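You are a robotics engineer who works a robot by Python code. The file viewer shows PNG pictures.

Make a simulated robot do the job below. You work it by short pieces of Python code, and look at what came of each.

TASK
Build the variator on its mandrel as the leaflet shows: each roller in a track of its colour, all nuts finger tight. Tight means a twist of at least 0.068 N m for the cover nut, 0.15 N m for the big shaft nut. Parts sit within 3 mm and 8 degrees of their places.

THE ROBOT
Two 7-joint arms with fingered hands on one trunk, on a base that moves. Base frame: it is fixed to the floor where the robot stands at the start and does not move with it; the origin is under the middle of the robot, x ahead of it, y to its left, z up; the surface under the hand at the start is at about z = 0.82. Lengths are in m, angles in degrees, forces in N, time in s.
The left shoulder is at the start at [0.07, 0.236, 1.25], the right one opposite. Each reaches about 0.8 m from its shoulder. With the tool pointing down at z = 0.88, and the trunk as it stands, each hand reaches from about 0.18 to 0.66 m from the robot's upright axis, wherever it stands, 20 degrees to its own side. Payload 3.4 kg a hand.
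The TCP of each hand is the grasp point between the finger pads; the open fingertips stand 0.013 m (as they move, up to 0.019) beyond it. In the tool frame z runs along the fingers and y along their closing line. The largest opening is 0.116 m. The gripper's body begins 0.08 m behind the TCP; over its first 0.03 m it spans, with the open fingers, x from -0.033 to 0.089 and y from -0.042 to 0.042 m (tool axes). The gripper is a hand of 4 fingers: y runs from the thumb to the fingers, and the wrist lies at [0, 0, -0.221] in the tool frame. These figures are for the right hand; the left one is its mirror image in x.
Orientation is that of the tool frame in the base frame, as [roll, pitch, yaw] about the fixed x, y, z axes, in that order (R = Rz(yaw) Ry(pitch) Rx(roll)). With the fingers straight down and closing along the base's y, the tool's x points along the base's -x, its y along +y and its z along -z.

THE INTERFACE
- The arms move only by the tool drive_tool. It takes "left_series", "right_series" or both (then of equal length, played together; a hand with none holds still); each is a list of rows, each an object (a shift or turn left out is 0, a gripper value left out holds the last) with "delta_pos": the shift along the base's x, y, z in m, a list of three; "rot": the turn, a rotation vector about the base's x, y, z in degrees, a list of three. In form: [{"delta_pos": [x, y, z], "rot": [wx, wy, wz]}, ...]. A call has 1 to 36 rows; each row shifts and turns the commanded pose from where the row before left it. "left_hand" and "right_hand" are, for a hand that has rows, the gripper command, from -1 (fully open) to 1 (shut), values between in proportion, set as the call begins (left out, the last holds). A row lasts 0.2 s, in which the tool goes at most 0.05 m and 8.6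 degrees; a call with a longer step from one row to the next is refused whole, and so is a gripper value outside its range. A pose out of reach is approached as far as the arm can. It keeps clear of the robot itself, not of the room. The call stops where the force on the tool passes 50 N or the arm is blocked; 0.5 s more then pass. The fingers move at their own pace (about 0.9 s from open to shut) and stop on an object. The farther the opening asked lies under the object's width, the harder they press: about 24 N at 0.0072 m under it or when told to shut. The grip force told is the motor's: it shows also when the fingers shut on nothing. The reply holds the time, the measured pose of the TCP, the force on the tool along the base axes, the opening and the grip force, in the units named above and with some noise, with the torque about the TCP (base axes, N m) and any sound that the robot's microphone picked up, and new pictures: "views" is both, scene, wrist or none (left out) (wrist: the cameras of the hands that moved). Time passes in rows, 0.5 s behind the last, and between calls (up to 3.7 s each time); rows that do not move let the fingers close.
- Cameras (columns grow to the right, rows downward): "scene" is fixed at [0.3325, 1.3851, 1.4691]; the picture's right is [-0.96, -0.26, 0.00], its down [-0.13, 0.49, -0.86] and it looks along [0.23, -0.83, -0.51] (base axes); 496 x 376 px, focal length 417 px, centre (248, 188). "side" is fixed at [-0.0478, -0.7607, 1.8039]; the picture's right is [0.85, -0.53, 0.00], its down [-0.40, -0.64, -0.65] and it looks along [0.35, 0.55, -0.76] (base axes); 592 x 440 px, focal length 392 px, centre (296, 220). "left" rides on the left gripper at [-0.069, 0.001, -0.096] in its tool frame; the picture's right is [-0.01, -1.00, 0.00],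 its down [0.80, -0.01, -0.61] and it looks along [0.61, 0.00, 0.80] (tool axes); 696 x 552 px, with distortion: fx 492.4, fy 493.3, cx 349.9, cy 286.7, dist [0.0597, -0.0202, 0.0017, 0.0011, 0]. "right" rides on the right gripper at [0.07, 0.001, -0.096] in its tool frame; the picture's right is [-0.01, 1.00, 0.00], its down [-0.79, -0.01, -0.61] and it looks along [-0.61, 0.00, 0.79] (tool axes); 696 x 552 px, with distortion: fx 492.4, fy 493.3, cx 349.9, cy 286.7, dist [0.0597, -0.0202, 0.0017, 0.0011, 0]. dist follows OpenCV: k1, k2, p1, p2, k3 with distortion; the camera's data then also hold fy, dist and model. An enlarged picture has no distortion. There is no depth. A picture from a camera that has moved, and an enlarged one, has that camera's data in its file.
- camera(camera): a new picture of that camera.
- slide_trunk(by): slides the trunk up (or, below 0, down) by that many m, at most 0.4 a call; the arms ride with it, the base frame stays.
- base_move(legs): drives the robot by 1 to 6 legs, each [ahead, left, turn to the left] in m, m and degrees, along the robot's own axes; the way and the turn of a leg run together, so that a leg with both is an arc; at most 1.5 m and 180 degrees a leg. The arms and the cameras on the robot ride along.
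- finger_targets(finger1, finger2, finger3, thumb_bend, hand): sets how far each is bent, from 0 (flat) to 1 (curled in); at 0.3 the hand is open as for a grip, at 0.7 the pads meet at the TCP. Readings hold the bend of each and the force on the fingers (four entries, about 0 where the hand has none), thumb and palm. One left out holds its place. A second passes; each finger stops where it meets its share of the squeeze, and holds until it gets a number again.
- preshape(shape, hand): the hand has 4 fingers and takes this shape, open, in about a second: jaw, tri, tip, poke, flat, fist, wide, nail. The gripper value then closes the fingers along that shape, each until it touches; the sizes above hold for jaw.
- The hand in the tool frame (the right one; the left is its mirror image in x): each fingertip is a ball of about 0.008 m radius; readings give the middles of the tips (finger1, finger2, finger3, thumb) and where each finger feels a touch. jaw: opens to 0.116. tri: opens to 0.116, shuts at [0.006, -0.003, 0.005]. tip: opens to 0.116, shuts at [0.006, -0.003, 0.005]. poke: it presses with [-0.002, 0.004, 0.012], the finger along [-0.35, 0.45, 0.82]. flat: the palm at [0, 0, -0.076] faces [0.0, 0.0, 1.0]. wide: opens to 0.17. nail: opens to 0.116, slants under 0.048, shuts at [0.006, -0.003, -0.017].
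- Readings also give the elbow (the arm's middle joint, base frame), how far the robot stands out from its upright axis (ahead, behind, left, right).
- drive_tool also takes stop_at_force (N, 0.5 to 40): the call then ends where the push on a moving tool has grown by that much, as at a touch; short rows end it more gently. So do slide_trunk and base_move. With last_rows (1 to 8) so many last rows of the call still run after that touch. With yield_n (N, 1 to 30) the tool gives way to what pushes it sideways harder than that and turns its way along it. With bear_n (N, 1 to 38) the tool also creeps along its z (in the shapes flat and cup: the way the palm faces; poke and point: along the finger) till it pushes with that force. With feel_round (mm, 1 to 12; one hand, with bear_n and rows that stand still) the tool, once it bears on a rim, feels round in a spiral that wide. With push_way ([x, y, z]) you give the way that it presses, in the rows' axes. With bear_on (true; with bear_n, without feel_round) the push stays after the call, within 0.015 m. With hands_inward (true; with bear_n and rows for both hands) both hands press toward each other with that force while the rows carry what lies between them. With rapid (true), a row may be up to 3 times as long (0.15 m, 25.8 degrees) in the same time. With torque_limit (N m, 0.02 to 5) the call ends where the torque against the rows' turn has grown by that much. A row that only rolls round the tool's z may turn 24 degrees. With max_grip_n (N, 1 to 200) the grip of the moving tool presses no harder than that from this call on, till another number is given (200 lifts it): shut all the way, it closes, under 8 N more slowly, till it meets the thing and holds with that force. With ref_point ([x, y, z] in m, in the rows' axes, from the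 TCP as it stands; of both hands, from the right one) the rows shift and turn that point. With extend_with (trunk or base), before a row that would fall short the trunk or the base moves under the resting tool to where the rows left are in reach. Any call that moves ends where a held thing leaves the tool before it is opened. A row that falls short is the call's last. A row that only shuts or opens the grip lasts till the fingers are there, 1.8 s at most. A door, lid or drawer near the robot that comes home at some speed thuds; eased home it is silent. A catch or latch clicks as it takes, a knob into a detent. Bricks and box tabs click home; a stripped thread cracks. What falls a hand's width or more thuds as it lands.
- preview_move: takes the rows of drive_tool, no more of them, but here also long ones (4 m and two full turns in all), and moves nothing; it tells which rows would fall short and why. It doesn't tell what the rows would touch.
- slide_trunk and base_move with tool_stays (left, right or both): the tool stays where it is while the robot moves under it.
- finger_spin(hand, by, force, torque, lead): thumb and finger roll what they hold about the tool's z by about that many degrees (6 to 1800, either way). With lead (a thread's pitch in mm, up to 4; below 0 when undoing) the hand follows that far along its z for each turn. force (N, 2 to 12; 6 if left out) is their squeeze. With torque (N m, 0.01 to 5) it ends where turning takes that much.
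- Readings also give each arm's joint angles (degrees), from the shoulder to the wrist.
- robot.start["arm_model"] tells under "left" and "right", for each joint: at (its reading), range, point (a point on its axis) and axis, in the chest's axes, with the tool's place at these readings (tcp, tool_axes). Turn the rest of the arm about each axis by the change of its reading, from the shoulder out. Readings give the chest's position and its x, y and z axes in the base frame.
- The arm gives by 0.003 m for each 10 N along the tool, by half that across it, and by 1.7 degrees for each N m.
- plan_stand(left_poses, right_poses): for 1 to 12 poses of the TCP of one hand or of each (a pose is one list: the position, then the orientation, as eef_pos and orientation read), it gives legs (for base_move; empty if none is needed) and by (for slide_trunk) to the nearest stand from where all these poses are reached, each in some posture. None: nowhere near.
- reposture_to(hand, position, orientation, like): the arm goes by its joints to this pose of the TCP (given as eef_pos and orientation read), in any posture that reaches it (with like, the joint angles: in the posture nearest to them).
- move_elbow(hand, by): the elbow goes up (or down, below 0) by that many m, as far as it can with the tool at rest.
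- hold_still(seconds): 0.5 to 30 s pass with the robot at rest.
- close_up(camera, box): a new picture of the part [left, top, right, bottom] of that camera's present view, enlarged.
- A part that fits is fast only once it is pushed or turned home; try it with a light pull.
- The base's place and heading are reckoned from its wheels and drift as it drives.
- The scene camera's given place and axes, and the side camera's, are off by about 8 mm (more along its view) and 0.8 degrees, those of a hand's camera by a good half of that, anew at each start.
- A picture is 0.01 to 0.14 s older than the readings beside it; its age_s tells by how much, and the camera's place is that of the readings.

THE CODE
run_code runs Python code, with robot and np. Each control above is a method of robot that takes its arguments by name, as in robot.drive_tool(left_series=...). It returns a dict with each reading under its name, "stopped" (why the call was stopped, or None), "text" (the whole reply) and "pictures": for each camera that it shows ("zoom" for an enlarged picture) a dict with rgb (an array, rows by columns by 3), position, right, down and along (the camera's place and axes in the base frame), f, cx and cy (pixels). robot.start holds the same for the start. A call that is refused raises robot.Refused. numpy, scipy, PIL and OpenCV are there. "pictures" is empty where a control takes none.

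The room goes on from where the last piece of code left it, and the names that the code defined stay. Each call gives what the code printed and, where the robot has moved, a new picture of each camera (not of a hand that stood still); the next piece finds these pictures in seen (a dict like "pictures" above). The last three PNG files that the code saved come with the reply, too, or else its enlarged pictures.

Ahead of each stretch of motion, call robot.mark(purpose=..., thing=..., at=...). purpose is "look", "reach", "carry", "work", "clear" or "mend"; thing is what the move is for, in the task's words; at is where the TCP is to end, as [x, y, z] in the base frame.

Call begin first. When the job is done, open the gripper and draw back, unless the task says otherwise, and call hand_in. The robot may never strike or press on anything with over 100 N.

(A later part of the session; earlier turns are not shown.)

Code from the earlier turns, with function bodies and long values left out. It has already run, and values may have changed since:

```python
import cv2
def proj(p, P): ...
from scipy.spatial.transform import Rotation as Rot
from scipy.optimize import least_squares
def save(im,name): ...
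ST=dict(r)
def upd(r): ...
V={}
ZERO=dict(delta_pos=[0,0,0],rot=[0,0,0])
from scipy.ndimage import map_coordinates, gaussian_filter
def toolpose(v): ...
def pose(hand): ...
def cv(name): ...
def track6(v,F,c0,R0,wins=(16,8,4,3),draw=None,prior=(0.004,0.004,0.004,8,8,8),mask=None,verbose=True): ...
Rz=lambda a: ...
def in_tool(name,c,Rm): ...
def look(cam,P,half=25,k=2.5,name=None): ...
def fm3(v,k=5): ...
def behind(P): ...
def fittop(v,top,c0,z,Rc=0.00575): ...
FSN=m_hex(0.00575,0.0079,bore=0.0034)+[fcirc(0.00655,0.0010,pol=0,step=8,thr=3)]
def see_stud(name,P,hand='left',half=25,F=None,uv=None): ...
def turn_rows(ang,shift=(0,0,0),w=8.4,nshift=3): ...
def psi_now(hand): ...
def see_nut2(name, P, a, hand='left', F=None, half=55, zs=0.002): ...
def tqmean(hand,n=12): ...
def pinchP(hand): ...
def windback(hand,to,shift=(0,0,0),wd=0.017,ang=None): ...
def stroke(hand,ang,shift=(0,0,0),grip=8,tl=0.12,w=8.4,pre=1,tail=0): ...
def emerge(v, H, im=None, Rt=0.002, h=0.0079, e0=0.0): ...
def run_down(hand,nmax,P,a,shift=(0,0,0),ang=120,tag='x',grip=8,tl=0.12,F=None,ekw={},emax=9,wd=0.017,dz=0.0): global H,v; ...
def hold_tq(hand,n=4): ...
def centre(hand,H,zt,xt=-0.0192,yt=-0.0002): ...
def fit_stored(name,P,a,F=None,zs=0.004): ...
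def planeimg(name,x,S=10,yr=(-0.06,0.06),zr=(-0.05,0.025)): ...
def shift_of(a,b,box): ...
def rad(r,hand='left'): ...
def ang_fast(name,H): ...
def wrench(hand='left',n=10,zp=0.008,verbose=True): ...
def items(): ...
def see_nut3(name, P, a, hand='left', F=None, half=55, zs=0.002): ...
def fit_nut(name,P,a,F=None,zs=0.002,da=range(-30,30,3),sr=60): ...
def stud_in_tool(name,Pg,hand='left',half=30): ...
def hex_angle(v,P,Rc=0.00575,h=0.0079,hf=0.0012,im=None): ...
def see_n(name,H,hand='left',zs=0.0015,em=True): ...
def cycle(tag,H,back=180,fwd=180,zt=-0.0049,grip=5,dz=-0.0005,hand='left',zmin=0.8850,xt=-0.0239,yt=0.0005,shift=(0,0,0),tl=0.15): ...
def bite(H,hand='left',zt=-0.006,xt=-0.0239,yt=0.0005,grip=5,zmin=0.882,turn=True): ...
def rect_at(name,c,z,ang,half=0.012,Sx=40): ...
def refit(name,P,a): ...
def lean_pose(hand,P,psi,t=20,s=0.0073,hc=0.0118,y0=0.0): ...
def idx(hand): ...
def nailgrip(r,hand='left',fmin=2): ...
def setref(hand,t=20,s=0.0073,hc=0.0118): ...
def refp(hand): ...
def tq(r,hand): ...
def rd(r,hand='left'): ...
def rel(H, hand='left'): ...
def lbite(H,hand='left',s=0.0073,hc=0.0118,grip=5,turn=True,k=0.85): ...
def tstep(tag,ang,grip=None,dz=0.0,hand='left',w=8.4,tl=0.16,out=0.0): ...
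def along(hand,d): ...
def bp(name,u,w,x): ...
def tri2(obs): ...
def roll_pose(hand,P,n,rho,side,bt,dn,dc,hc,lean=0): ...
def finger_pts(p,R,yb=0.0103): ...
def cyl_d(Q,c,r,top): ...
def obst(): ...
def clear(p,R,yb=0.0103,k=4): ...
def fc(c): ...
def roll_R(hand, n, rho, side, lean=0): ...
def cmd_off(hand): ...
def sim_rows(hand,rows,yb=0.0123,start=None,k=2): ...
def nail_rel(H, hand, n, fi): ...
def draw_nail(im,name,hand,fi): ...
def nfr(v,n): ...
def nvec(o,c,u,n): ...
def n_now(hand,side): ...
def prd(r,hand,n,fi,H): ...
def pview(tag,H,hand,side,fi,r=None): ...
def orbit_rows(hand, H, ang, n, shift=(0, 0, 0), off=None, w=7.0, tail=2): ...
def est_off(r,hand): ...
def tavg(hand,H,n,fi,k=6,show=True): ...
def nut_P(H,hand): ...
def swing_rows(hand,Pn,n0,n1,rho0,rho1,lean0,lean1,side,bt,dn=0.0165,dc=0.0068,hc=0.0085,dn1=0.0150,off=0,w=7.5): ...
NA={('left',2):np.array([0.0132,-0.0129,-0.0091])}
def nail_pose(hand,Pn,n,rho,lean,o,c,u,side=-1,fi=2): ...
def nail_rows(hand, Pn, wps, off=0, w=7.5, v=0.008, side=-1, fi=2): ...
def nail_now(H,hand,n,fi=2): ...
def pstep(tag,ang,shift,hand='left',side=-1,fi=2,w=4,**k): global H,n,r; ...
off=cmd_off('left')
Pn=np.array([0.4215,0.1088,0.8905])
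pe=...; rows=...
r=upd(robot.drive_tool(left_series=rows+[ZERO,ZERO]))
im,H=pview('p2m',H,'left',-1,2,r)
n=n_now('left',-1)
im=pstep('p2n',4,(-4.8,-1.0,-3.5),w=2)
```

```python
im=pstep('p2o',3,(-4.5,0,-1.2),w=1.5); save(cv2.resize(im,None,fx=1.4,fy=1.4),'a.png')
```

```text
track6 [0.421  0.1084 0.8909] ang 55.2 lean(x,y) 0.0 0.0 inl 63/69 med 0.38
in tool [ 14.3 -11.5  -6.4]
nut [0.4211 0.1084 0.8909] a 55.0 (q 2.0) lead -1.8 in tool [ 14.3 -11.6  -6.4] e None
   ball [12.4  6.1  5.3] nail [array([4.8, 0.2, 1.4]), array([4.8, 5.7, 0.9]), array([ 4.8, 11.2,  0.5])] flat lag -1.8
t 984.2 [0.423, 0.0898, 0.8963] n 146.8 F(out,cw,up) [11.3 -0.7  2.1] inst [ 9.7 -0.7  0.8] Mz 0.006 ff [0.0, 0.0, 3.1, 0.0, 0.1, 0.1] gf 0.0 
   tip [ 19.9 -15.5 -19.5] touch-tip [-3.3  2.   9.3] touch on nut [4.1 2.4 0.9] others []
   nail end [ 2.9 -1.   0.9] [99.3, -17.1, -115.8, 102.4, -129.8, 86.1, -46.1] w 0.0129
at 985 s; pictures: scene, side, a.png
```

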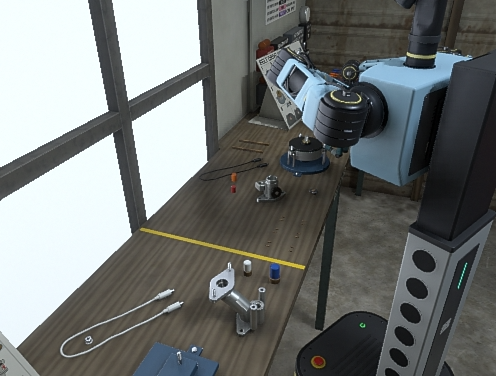

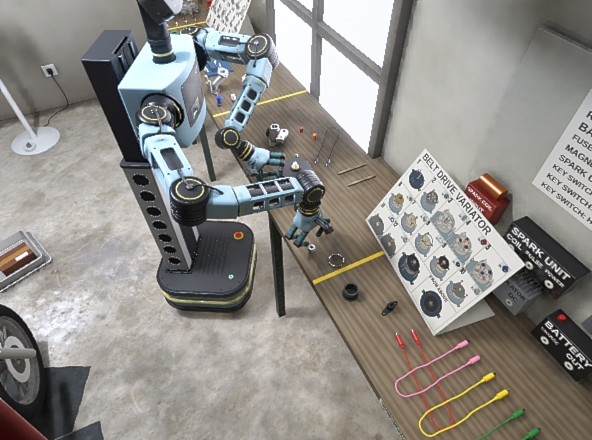

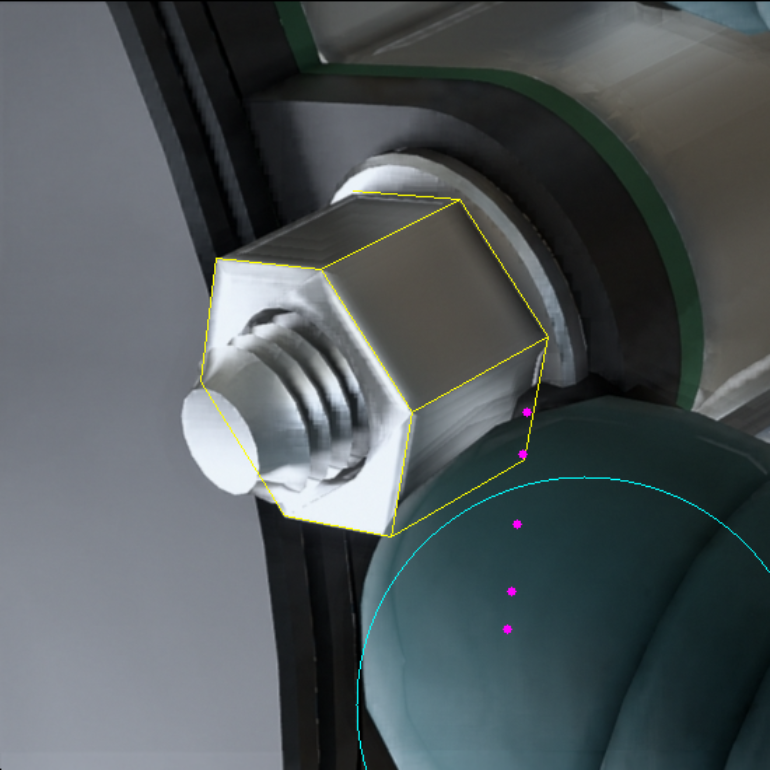

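```python
im=pstep('p2p',6,(-4.5,0,-0.8),w=2); save(cv2.resize(im,None,fx=1.4,fy=1.4),'a.png')
```

```text
track6 [0.4215 0.1089 0.8907] ang 48.1 lean(x,y) 0.0 0.0 inl 57/73 med 0.55
in tool [ 13.8 -12.7  -7.8]
nut [0.4216 0.1089 0.8906] a 48.0 (q 1.8) lead -2.9 in tool [ 13.8 -12.7  -7.8] e None
   ball [11.6  5.4  5.1] nail [array([ 4.1, -0.4,  1.1]), array([4.1, 5.1, 0.7]), array([ 4.1, 10.5,  0.2])] flat lag -2.9
t 990.5 [0.4238, 0.0888, 0.8955] n 140.9 F(out,cw,up) [16.6  1.8  3.4] inst [19.8  2.1  4. ] Mz 0.075 ff [0.1, 0.0, 4.5, 0.0, 0.0, 0.0] gf 0.0 
   tip [ 18.8 -16.4 -20.1] touch-tip [-2.7  0.7  6.5] touch on nut [6.4 2.4 1.5] others []
   nail end [ 1.1 -0.6  0.7] [100.8, -14.8, -116.9, 105.6, -132.5, 81.7, -48.7] w 0.0134
at 991 s; pictures: scene, left, side, a.png
```

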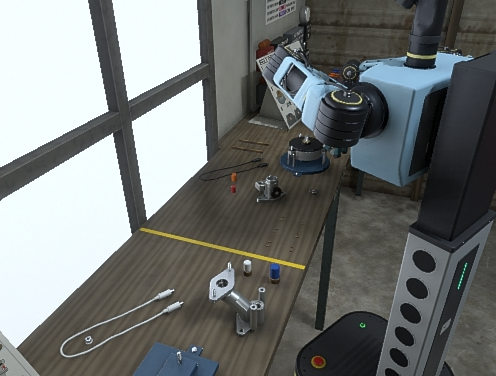

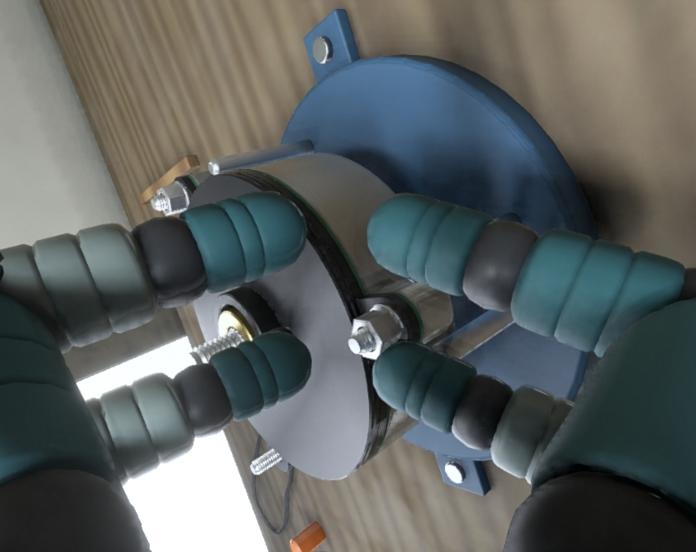

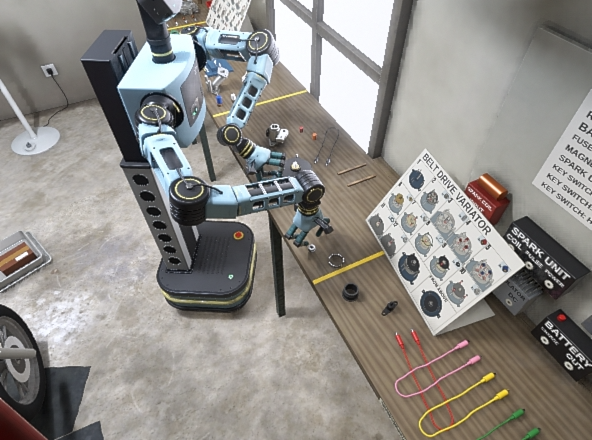

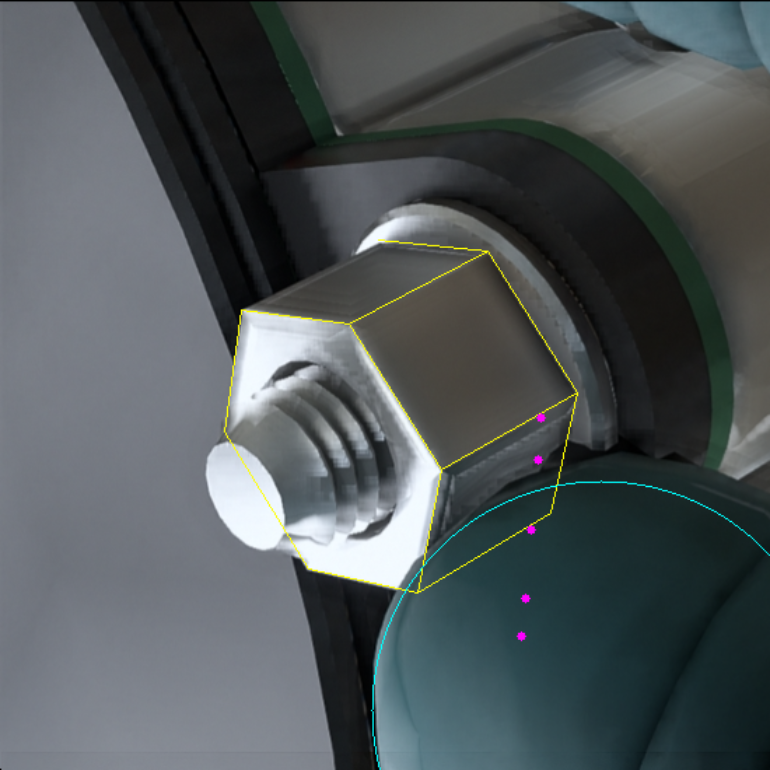

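```python
r=tavg('left',H,n,2,8); im,H=pview('p2q',H,'left',-1,2,r); save(cv2.resize(im,None,fx=1.4,fy=1.4),'a.png')
```

```text
Mz 0.020 +- 0.022 F [16.9  2.5  3.3] ff [4.6, 4.6, 0.1, 0.0, 4.6, 4.4, 0.1, 4.7] touch [5.7 1.9 1.2] torque by touch 0.017
track6 [0.4217 0.109  0.8907] ang 47.7 lean(x,y) 0.0 0.0 inl 60/74 med 0.61
in tool [ 13.8 -12.6  -7.8]
nut [0.4217 0.109  0.8907] a 47.5 (q 1.8) lead -3.3 in tool [ 13.8 -12.6  -7.7] e None
   ball [11.7  5.4  5.1] nail [array([ 4.1, -0.4,  1.1]), array([4.1, 5.1, 0.7]), array([ 4.1, 10.5,  0.3])] flat lag -3.3
t 1000.5 [0.424, 0.089, 0.8955] n 140.8 F(out,cw,up) [16.6  2.6  3.4] inst [14.6  1.5  1.2] Mz -0.035 ff [0.0, 0.1, 4.7, 0.0, 0.0, 0.0] gf 0.0 
   tip [ 18.8 -16.4 -20.1] touch-tip [-2.9  1.3  7.3] touch on nut [5.4 2.2 1.4] others []
at 1002 s; pictures: scene, side, a.png
```

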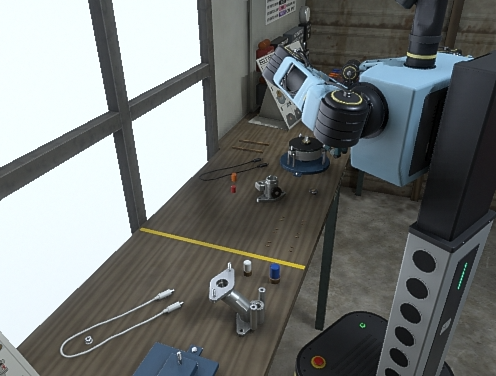

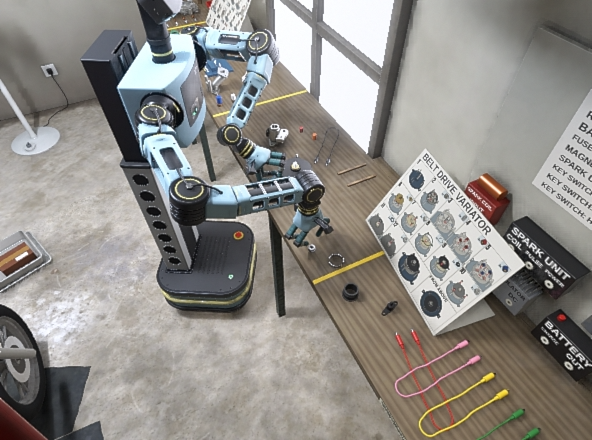

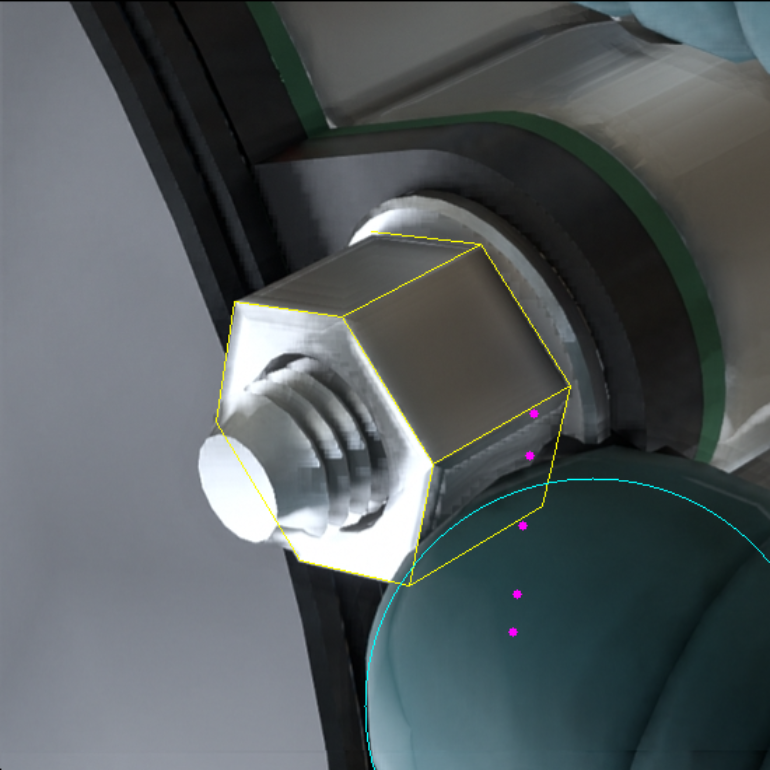

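```python
def stall(r,H,hand,n):
    F=np.array(r.get(hand+'_mean force')); d=np.degrees(np.arctan2(F[1],F[0])); nf=n+((H['a']+30-n+30)%60-30); lev=5.77*np.sin(np.radians(d-(nf-30)))
    print('   force %.1f N heading %.1f, flat %.1f, twist if at the corner %.3f'%(np.hypot(F[0],F[1]),d%360,nf,np.hypot(F[0],F[1])*lev/1000))
im=pstep('p2r',18,(-2,-1.0,0),w=3); stall(r,H,'left',n); save(cv2.resize(im,None,fx=1.4,fy=1.4),'a.png')
```

```text
track6 [0.4216 0.1082 0.891 ] ang 32.4 lean(x,y) 0.0 0.0 inl 47/59 med 0.39
in tool [ 14.5 -13.6  -7.8]
nut [0.4216 0.1082 0.8911] a 32.0 (q 2.6) lead -0.9 in tool [ 14.5 -13.6  -7.9] e None
   ball [10.6  5.   5.4] nail [array([ 3. , -0.9,  1.4]), array([3. , 4.6, 1. ]), array([ 3. , 10.1,  0.5])] flat lag -0.9
t 1007.2 [0.4177, 0.0876, 0.897] n 122.9 F(out,cw,up) [19.2 -0.5  3.2] inst [18.7 -0.   4.1] Mz 0.047 ff [0.1, 0.0, 0.0, 0.0, 0.1, 0.0] gf 0.1 
   tip [ 19.  -16.4 -19.6] touch-tip None touch on nut None others None
   nail end [ 0.4 -1.2  1.4] [104.9, -7.6, -120.3, 114.1, -141.8, 67.7, -55.5] w 0.0133
   force 19.2 N heading 124.4, flat 122.0, twist if at the corner 0.059
at 1008 s; pictures: scene, left, side, a.png
```

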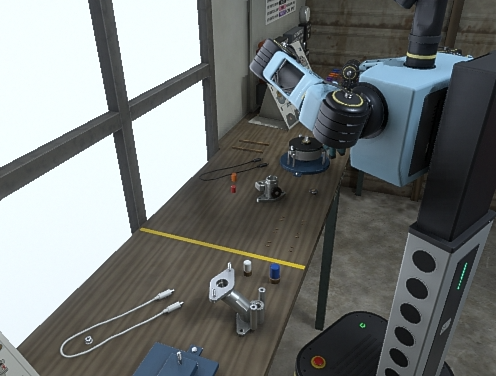

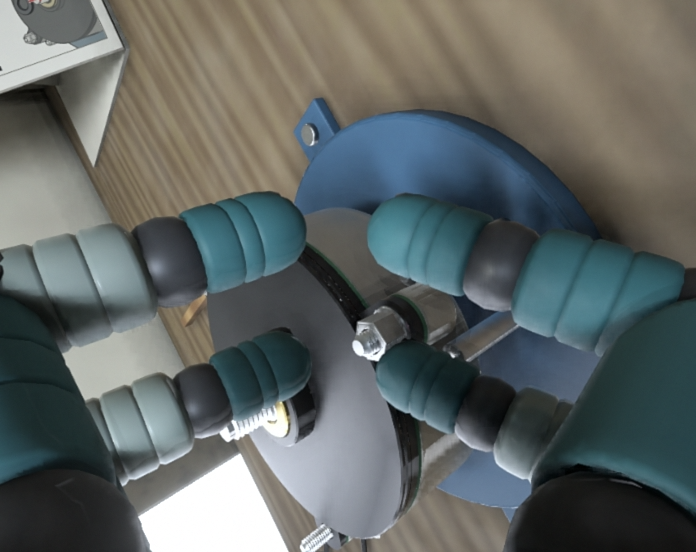

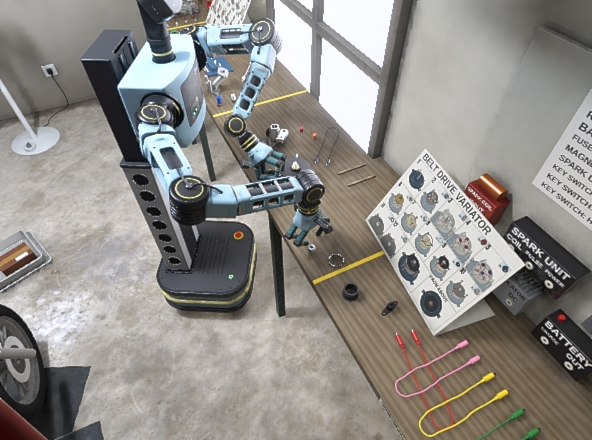

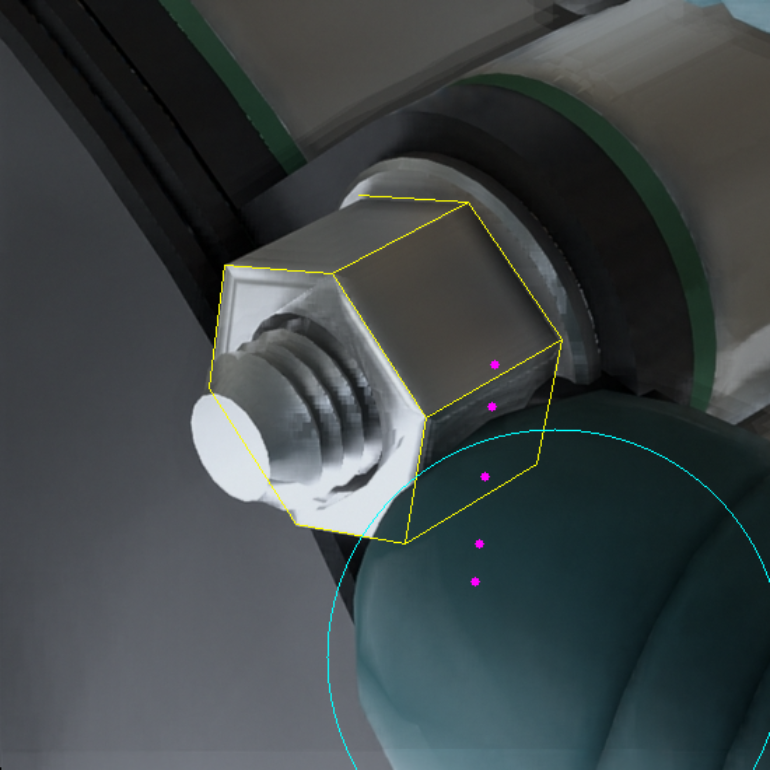

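```python
im=pstep('p2s',7,(-3,-0.3,0),w=2.4); stall(r,H,'left',n); save(cv2.resize(im,None,fx=1.4,fy=1.4),'a.png')
```

```text
track6 [0.4154 0.1087 0.891 ] ang 6.6 lean(x,y) 0.0 0.0 inl 22/34 med 1.06
in tool [  7.8 -22.2 -18.2]
nut [0.4157 0.1088 0.8908] a 45.5 (q 1.7) lead 21.1 in tool [  8.1 -22.3 -18.1] e None
   ball [-5.7 11.5  4.7] nail [array([-13.2,   5.7,   0.6]), array([-13.2,  11.2,   0.2]), array([-13.2,  16.7,  -0.2])] flat lag 21.1
t 1013.7 [0.4193, 0.0801, 0.8951] n 114.4 F(out,cw,up) [3.8 3.1 6.9] inst [-0.1  0.   3.1] Mz -0.208 ff [0.0, 0.1, 0.1, 0.1, 0.1, 0.0] gf 0.0 
   tip [ 19.3 -14.4 -17.7] touch-tip None touch on nut None others None
   nail end [-13.    5.1   0.5] [106.5, -4.5, -122.2, 115.1, -145.9, 59.2, -60.2] w 0.0113
   force 4.9 N heading 75.1, flat 135.5, twist if at the corner -0.014
at 1015 s; pictures: scene, left, side, a.png
```

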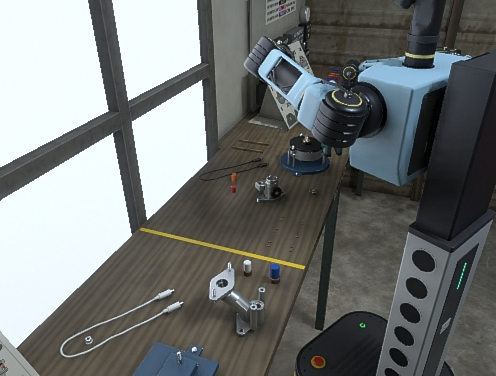

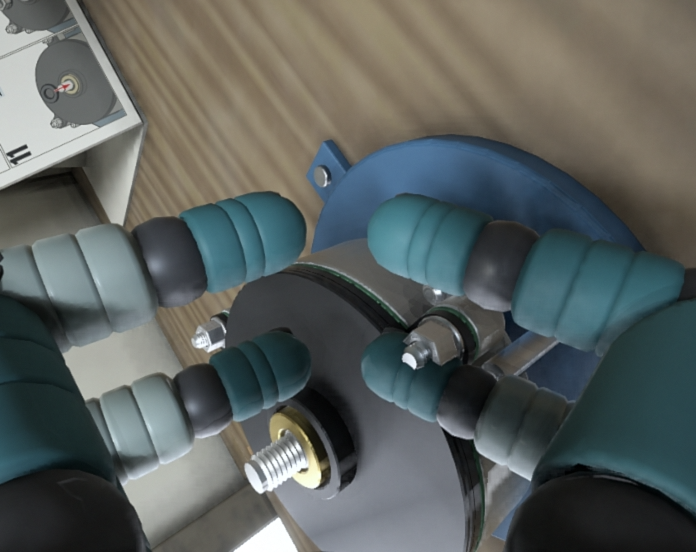

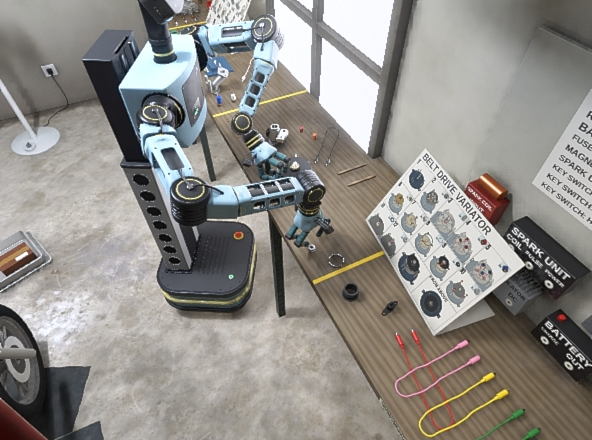

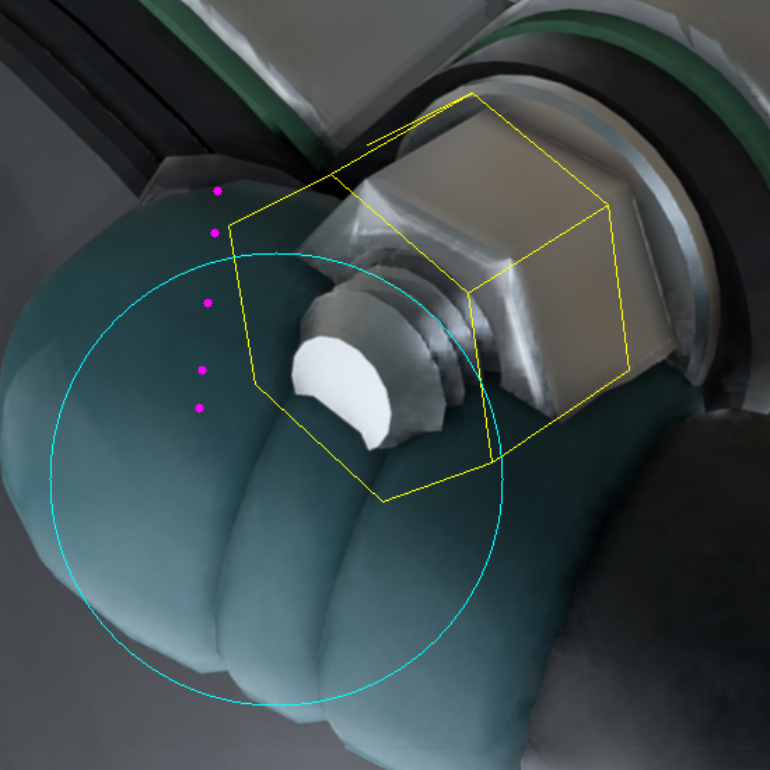

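```python
off=cmd_off('left'); print('cmd off',(nfr(off,n)*1000).round(1),'est',(nfr(est_off(r,'left'),n)*1000).round(1))
Pn=np.array([0.4215,0.1088,0.8905]); print((nfr(pose('left')[0]+pose('left')[1].apply(NA['left',2])-Pn,n)*1000).round(1))
rows,pe=nail_rows('left',Pn,[(n,48,-5,-0.010,0.007,0.012),(n+4,48,-5,-0.002,0.007,0.016),(n+22,48,-8,0.010,0.003,0.010),(172,48,-12,0.009,-0.002,0.0045)],off=off)
sim_rows('left',rows,0.0142,start=(pose('left')[0]+off,pose('left')[1]))
print(robot.preview_move(left_series=rows)['text'][:100])
robot.mark(purpose='mend',thing='small flange nut 2',at=[float(x) for x in pe])
r=upd(robot.drive_tool(left_series=rows+[ZERO,ZERO])); print(pe.round(4)); H['P']=Pn.copy(); H['a']=28
im,H=pview('p2t',H,'left',-1,2,r); n=n_now('left',-1); print('nail end',(nail_now(H,'left',n)*1000).round(1),ST['left_joint angles']); save(cv2.resize(im,None,fx=1.4,fy=1.4),'a.png')
```

```text
cmd off [-2.4 -1.3 -2.4] est [-1.4 -0.5 -1.8]
[-9.7 -0.   0.5]
   0 [0.4267 0.0833 0.9071] 0.7 stud173 x19 s-1 k0.3 | 1.5 nut173 x19 s-1 k0.5
   1 [0.4258 0.087  0.9091] 2.6 stud173 x19 s-1 k0.2 | 4.3 nut173 x19 s-1 k0.3
   2 [0.4246 0.0907 0.9111] 4.9 stud173 x19 s-1 k0.0 | 7.2 nut173 x19 s-1 k0.2
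   3 [0.4232 0.0937 0.9094] 4.7 stud173 x19 s-1 k0.0 | 6.3 nut173 x19 s-1 k0.0
   4 [0.4212 0.0962 0.9076] 6.1 stud173 x19 s-1 k0.0 | 6.4 nut173 x19 s-1 k0.0
   5 [0.4188 0.0981 0.9058] 7.8 nut173 x19 s-1 k0.0 | 8.7 stud173 x19 s-1 k0.0
   6 [0.4197 0.097  0.9049] 7.0 nut173 x19 s-1 k0.0 | 8.2 stud173 x19 s-1 k0.0
   7 [0.4209 0.096  0.9039] 6.4 nut173 x19 s-1 k0.0 | 8.0 stud173 x19 s-1 k0.0
   8 [0.4224 0.0951 0.903 ] 5.8 nut173 x19 s-1 k0.0 | 7.1 ear173 x19 s-1 k0.0
   9 [0.424  0.0944 0.9021] 5.3 nut173 x19 s-1 k0.0 | 6.1 ear173 x19 s-1 k0.0
   10 [0.4259 0.0939 0.9012] 5.0 nut173 x19 s-1 k0.0 | 5.2 ear173 x19 s-1 k0.0
every row is in reach
left fingertips at the last pose, as now bent (base frame): [[0.421, 0.081, 0.
[0.4259 0.0939 0.9012]
track6 [0.4209 0.1087 0.891 ] ang 1.4 lean(x,y) 0.0 0.0 inl 70/79 med 0.32
in tool [ 15.9 -11.5   0.8]
nut [0.4209 0.1087 0.891 ] a 1.0 (q 2.1) lead -22.5 in tool [ 15.8 -11.5   0.7] e None
   ball [15.7  5.5  9.1] nail [array([ 8. , -0.8,  6. ]), array([8. , 4.6, 4.9]), array([ 8. , 10. ,  3.7])] flat lag -22.5
t 1022.0 [0.4254, 0.0938, 0.9034] n 173.5 F(out,cw,up) [-0.4 -0.7  0.4] inst [-0.1  0.2  0.1] Mz 0.023 ff [0.1, 0.1, 0.0, 0.0, 0.0, 0.1] gf 0.1 
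   tip [ 19.3 -14.4 -17.7] touch-tip None touch on nut None others None
nail end [ 8.2 -1.4  5.9] [88.2, -23.3, -111.0, 88.2, -128.3, 103.2, -31.5]
at 1022 s; pictures: scene, left, side, a.png
```

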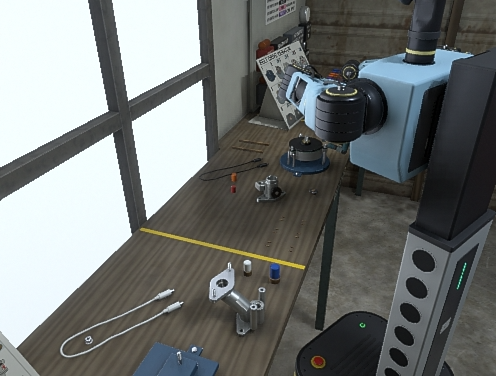

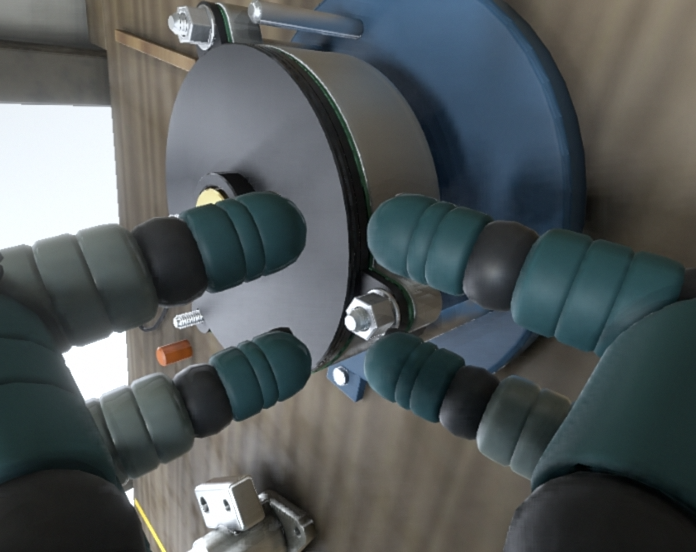

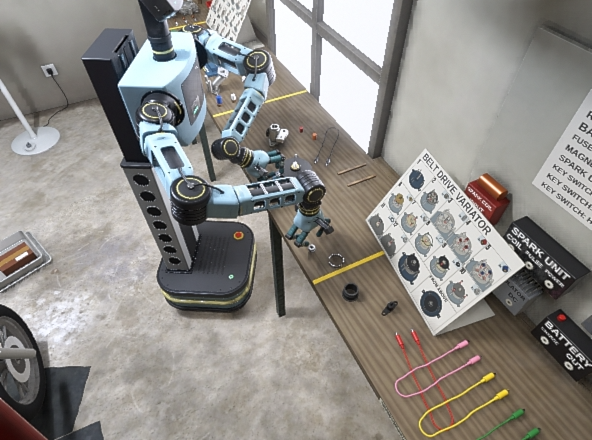

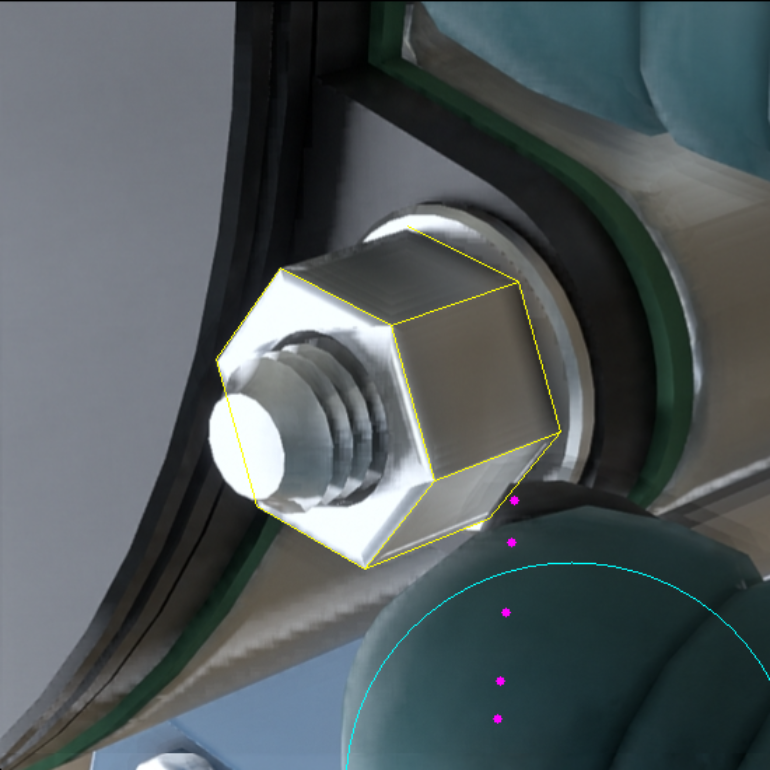

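```python
def refit(name,P,a):
    v=cv(name); c=np.array(P,float)
    for wins in ((25,15,8),(8,5,3)):
        c,Rn=track6(v,FSN,c,Rz(a),wins=wins,prior=(0.003,0.003,0.0015,0,0,0.3) if wins[0]>10 else (0.001,0.001,0.0015,0,0,0),mask=fm3(v),verbose=False); a,q=hex_angle(v,c)
    return v,c,a,q
def tipfit(v,c,im=None):
    # ellipse of the stud's flat tip: free height and small side shift
    g=gaussian_filter(v['rgb'].astype(np.float32).mean(2),0.8); an=np.radians(np.arange(0,360,5)); U=np.stack([np.cos(an),np.sin(an),0*an],1); best=[]
    for Rt in (0.0019,0.002,0.0021):
      for e in np.arange(0.003,0.0058,0.00004):
        for dx in (-0.0001,0,0.0001):
            cc=c+[0,0,0.0079+e]+dx*np.cross([0,0,1],v['along'])/np.linalg.norm(np.cross([0,0,1],v['along']))
            P1=proj(v,cc+U*(Rt-0.00007)); P2=proj(v,cc+U*(Rt+0.00007)); d=np.abs(map_coordinates(g,[P1[:,1],P1[:,0]],order=1)-map_coordinates(g,[P2[:,1],P2[:,0]],order=1))
            best.append((np.minimum(d,25).mean(),e,Rt,dx,cc))
    b=max(best,key=lambda x:x[0])
    if im is not None:
        for q in proj(v,b[4]+U[::3]*b[2]): cv2.circle(im,(int(q[0]),int(q[1])),1,(255,0,0),-1)
    return b[:4]
ims=[]
for nm,P,a in (('p2b',[0.4219,0.109,0.891],57),('p2d',[0.4215,0.1084,0.8911],54),('p2g',[0.4221,0.1091,0.8911],27.5),('p2i',[0.4212,0.1087,0.8905],13),('p2m',[0.4216,0.1085,0.8899],0),('p2r',[0.4216,0.1082,0.8911],32),('p2s',[0.4165,0.1105,0.8905],1),('p2t',[0.4209,0.1087,0.891],1)):
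    v,c,a,q=refit(nm,P,a); im=v['rgb'].copy(); hex_angle(v,c,im=im); b=tipfit(v,c,im); print(nm,c.round(4),a,round(q,1),'e %.2f'%(b[1]*1000),'score %.1f'%b[0],b[2:]); ims.append(im[60:500,60:500])
save(np.vstack([np.hstack(ims[:4]),np.hstack(ims[4:])]),'a.png')
```

```text
p2b [0.4219 0.109  0.891 ] 57.0 2.6 e 3.80 score 14.8 (0.002, 0)
p2d [0.4215 0.1084 0.8911] 54.0 2.0 e 3.80 score 19.7 (0.002, 0)
p2g [0.4221 0.109  0.8911] 27.5 2.3 e 3.92 score 24.5 (0.002, 0)
p2i [0.4212 0.1087 0.8905] 13.0 2.2 e 3.84 score 25.0 (0.0019, 0)
p2m [0.4217 0.1085 0.8899] 0.0 2.0 e 3.88 score 25.0 (0.0019, 0)
p2r [0.4216 0.1082 0.8911] 32.0 2.6 e 4.00 score 24.2 (0.002, -0.0001)
p2s [0.4174 0.11   0.89  ] 56.0 1.9 e 3.40 score 3.5 (0.0019, 0.0001)
p2t [0.4209 0.1087 0.891 ] 1.0 2.1 e 3.84 score 25.0 (0.0019, 0)
at 1022 s; pictures: a.png
```

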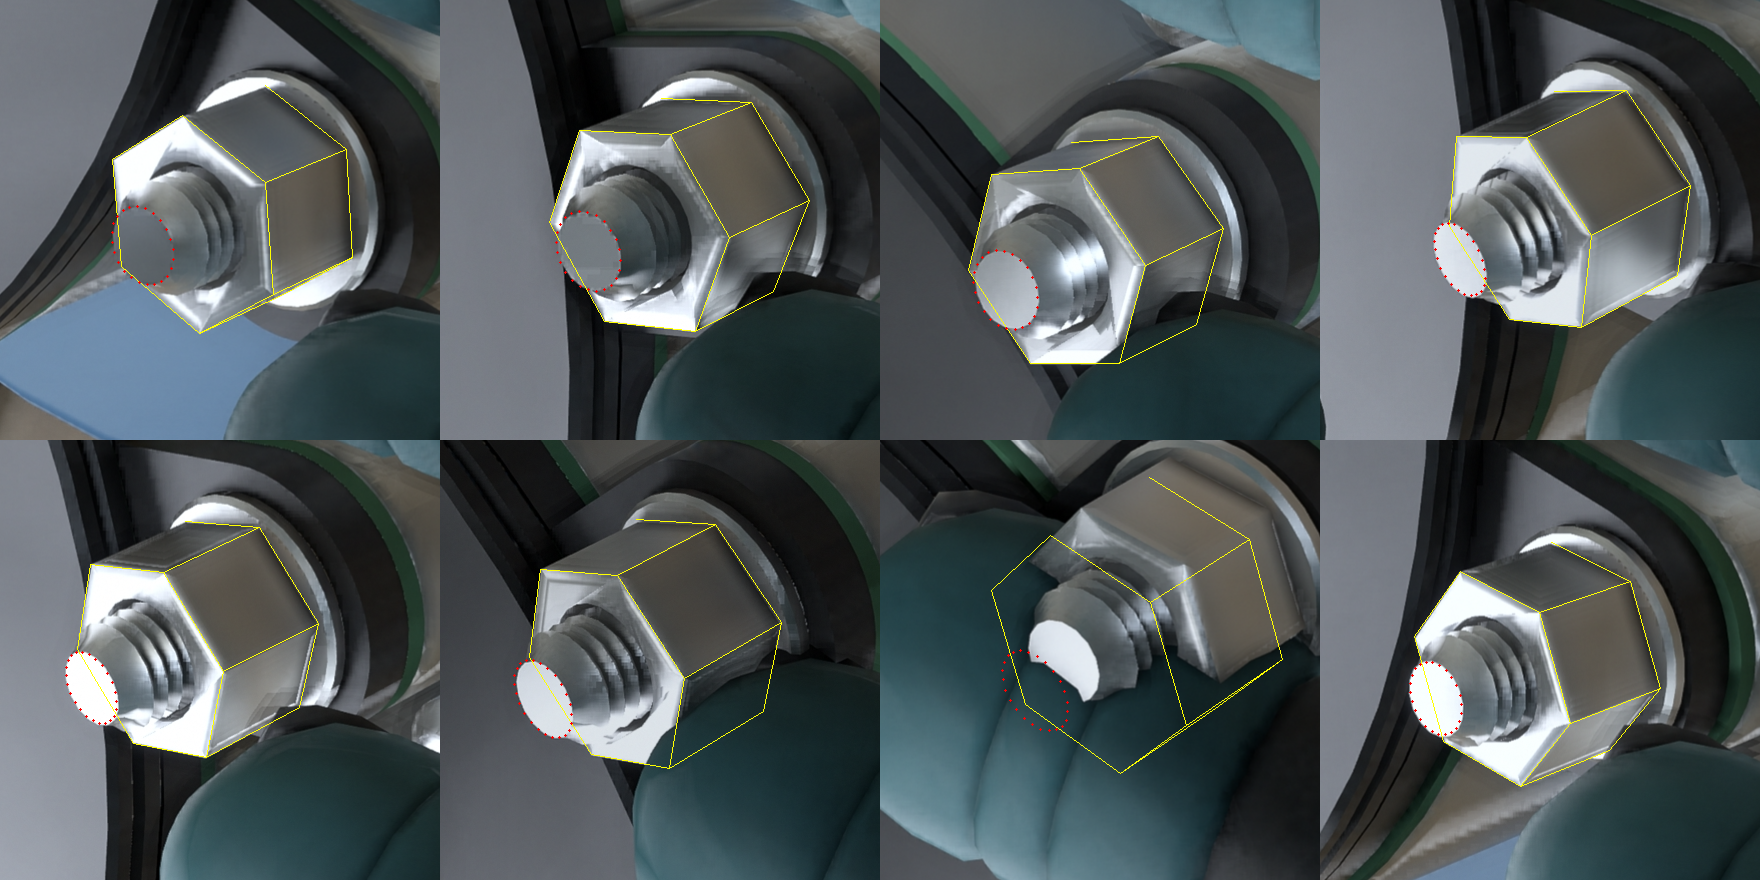

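```python
v=cv('p2s'); obs=np.array([[365,180],[510,262],[558,420],[485,112],[628,180],[675,352],[341,392]])/1.4
def mod(x,s):
    a=x[3]; C=lambda k,h:x[:3]+[0.00575*np.cos(np.radians(a+60*k*s)),0.00575*np.sin(np.radians(a+60*k*s)),h]
    return np.array([C(0,0.0079),C(1,0.0079),C(2,0.0079),C(0,0.0012),C(1,0.0012),C(2,0.0012),x[:3]+[0,0,0.0118]])
for s in (1,-1):
  for a0 in (120,180,240,300):
    so=least_squares(lambda x:np.r_[(proj(v,mod(x,s))-obs).ravel(),(x[2]-0.8907)/0.002],[0.42,0.109,0.8907,a0],x_scale=[1e-3,1e-3,1e-3,10])
    if so.cost<300: print(s,so.x.round(4),round(so.cost,1),'in tool',(in_tool('p2s',so.x[:3],Rz(0))[0]*1000).round(1))
print(V['p2s']['st']['left_eef_pos'],V['p2r']['st']['left_eef_pos'],toolpose(V['p2s'])[0],toolpose(V['p2r'])[0])
```

```text
-1 [  0.4216   0.109    0.884  238.9961] 116.7 in tool [ 14.2 -25.5 -12.1]
-1 [  0.4216   0.109    0.884  238.9961] 116.7 in tool [ 14.2 -25.5 -12.1]
-1 [  0.4216   0.109    0.884  238.9961] 116.7 in tool [ 14.2 -25.5 -12.1]
-1 [  0.4216   0.109    0.884  238.9961] 116.7 in tool [ 14.2 -25.5 -12.1]
[0.4193, 0.0801, 0.8951] [0.4177, 0.0876, 0.897] [0.4202 0.0797 0.8957] [0.4179 0.088  0.897 ]
at 1022 s; pictures: none, as the robot has not moved
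```

```python
for a0 in (239,):
    so=least_squares(lambda x:(proj(v,mod(x,-1))-obs).ravel(),[0.42,0.109,0.8907,a0],x_scale=[1e-3,1e-3,1e-3,10]); print(so.x.round(4),so.cost,(so.fun).round(1),(in_tool('p2s',so.x[:3],Rz(0))[0]*1000).round(1))
K=np.array([[492.4,0,349.9],[0,493.3,286.7],[0,0,1]]); D=np.array([0.0597,-0.0202,0.0017,0.0011,0])
def full_onz(nm,u,w,z):
    v=cv(nm); x,y=cv2.undistortPoints(np.array([[[u,w]]],float),K,D)[0,0]; d=x*np.array(v['right'])+y*np.array(v['down'])+np.array(v['along']); o=np.array(v['position']); return o+d*(z-o[2])/d[2]
for nm,(u,w),(u2,w2) in (('p2r',(310,135),(313,540)),('p2s',(322,175),(258,476)),('p2p',(322,49),(203,358)),('p2g',(281,175),(203,447))):
    print(nm,'bolt',full_onz(nm,u,w,0.829).round(4),'shaft tip',full_onz(nm,u2,w2,0.920).round(4))
print(full_onz('p2s',413,356,0.902).round(4),full_onz('p2r',358,348,0.902).round(4),full_onz('p2g',364,328,0.902).round(4))
```

```text
[  0.4217   0.109    0.8839 238.9894] 110.91238178032029 [ 0.9  3.3 -7.1  0.9 -3.2  4.1  6.9 -2.1  0.   2.   2.7 -8.3  0.4 -0.2] [ 14.3 -25.5 -12. ]
p2r bolt [0.4759 0.0096 0.829 ] shaft tip [0.4619 0.1428 0.92  ]
p2s bolt [0.4746 0.0099 0.829 ] shaft tip [0.481  0.1043 0.92  ]
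p2p bolt [0.4751 0.0099 0.829 ] shaft tip [0.4734 0.1012 0.92  ]
p2g bolt [0.4754 0.01   0.829 ] shaft tip [0.4882 0.1041 0.92  ]
[0.4117 0.1099 0.902 ] [0.4229 0.108  0.902 ] [0.4229 0.1091 0.902 ]
at 1022 s; pictures: none, as the robot has not moved
```

```python
def mod2(x):
    Rt=Rot.from_rotvec(np.radians([x[4],x[5],0])); P=mod(np.r_[0,0,0,x[3]],-1); return x[:3]+Rt.apply(P)
so=least_squares(lambda x:(proj(v,mod2(x))-obs).ravel(),[0.42,0.109,0.8907,239,0,0],x_scale=[1e-3,1e-3,1e-3,10,10,10]); print(so.x.round(4),so.cost,(so.fun).round(1),(in_tool('p2s',so.x[:3],Rz(0))[0]*1000).round(1))
im=v['rgb'].copy()
for q in proj(v,mod2(so.x)): cv2.circle(im,(int(q[0]),int(q[1])),3,(255,0,0),-1)
for q in proj(v,np.array([[0.4214,0.0981,0.8848],[0.4243,0.1219,0.8848],[0.4215,0.1088,0.8905]])): cv2.circle(im,(int(q[0]),int(q[1])),4,(0,255,0),-1)
save(cv2.resize(im,None,fx=1.5,fy=1.5),'a.png')
save(look('side',[0.485,0.103,0.88],half=30,k=2.5),'b.png')
```

```text
[  0.4204   0.1092   0.8859 238.9188  -0.6125  -5.7797] 27.9663989322069 [ 0.2  0.2 -0.7 -3.5  0.6  4.7  0.4  0.1 -0.5  2.8 -0.3 -3.5  0.3 -0.8] [ 13.  -24.6 -13.9]
at 1022 s; pictures: a.png, b.png
```

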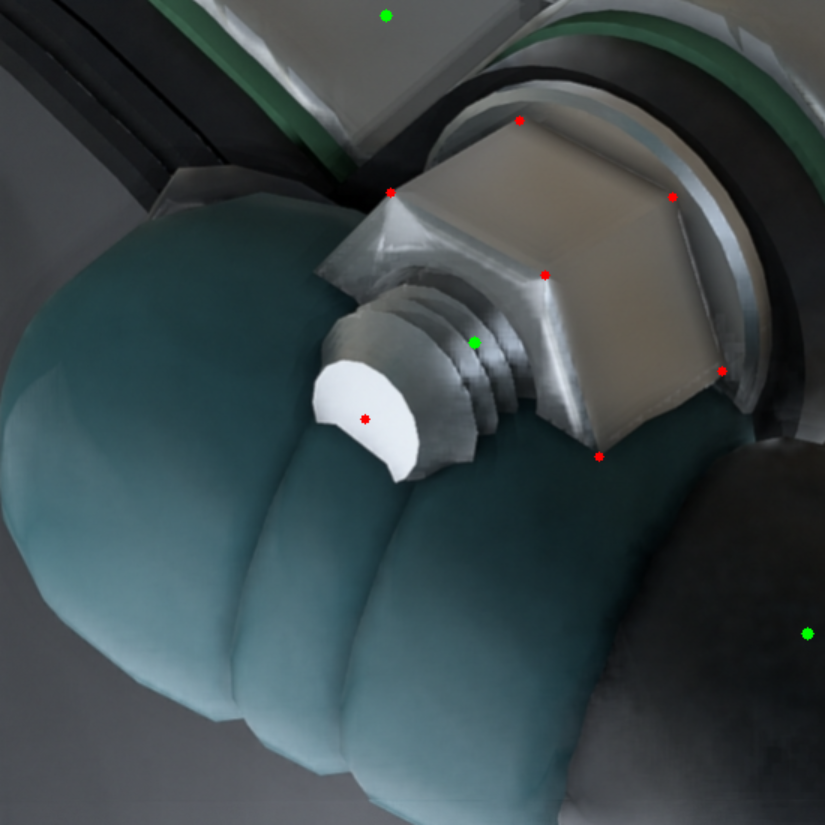

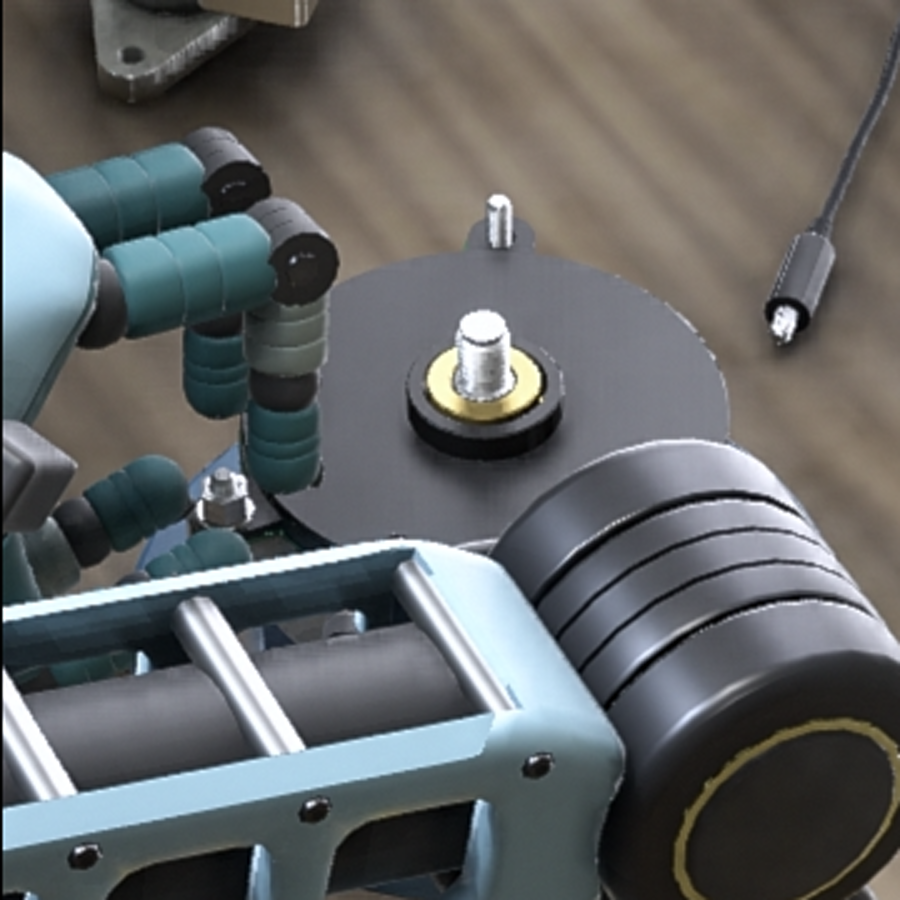

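```python
Pn=nut_P(H,'left'); off=cmd_off('left'); print(Pn.round(4),(nfr(off,n)*1000).round(1))
rows,pe=nail_rows('left',Pn,[(n-5,48,-10.5,0.008,-0.0025,0.005),(152,48,-5,0.0072,-0.0055,0.0035)],off=off*0.5)
robot.mark(purpose='reach',thing='small flange nut 2',at=[float(x) for x in pe])
r=upd(robot.drive_tool(left_series=rows+[ZERO,ZERO])); print(pe.round(4))
im,H=pview('p2u',H,'left',-1,2,r); n=n_now('left',-1); print('nail end',(nail_now(H,'left',n)*1000).round(1),ST['left_joint angles']); save(cv2.resize(im,None,fx=1.4,fy=1.4),'a.png')
```

```text
[0.4206 0.1085 0.8914] [ 0.1  0.1 -2.3]
[0.4193 0.0885 0.8995]
track6 [0.4206 0.1085 0.8913] ang 1.3 lean(x,y) 0.0 0.0 inl 55/65 med 0.44
in tool [ 18.9 -11.5  -1.9]
nut [0.4207 0.1086 0.8912] a 2.5 (q 2.4) lead 0.9 in tool [ 19.  -11.5  -1.8] e None
   ball [13.8  1.   8.4] nail [array([ 6.2, -4.9,  4.5]), array([6.2, 0.6, 4. ]), array([6.2, 6.1, 3.5])] flat lag 0.9
t 1023.3 [0.4194, 0.0884, 0.9006] n 151.6 F(out,cw,up) [ 0.2  0.3 -0.2] inst [-0.4  0.2 -0.2] Mz 0.018 ff [0.1, 0.0, 0.3, 0.1, 0.0, 0.0] gf 0.1 
   tip [ 19.3 -14.4 -17.7] touch-tip None touch on nut None others None
nail end [ 6.4 -5.5  4.3] [93.8, -18.7, -113.7, 98.5, -131.1, 92.3, -46.0]
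at 1023 s; pictures: scene, left, side, a.png
```

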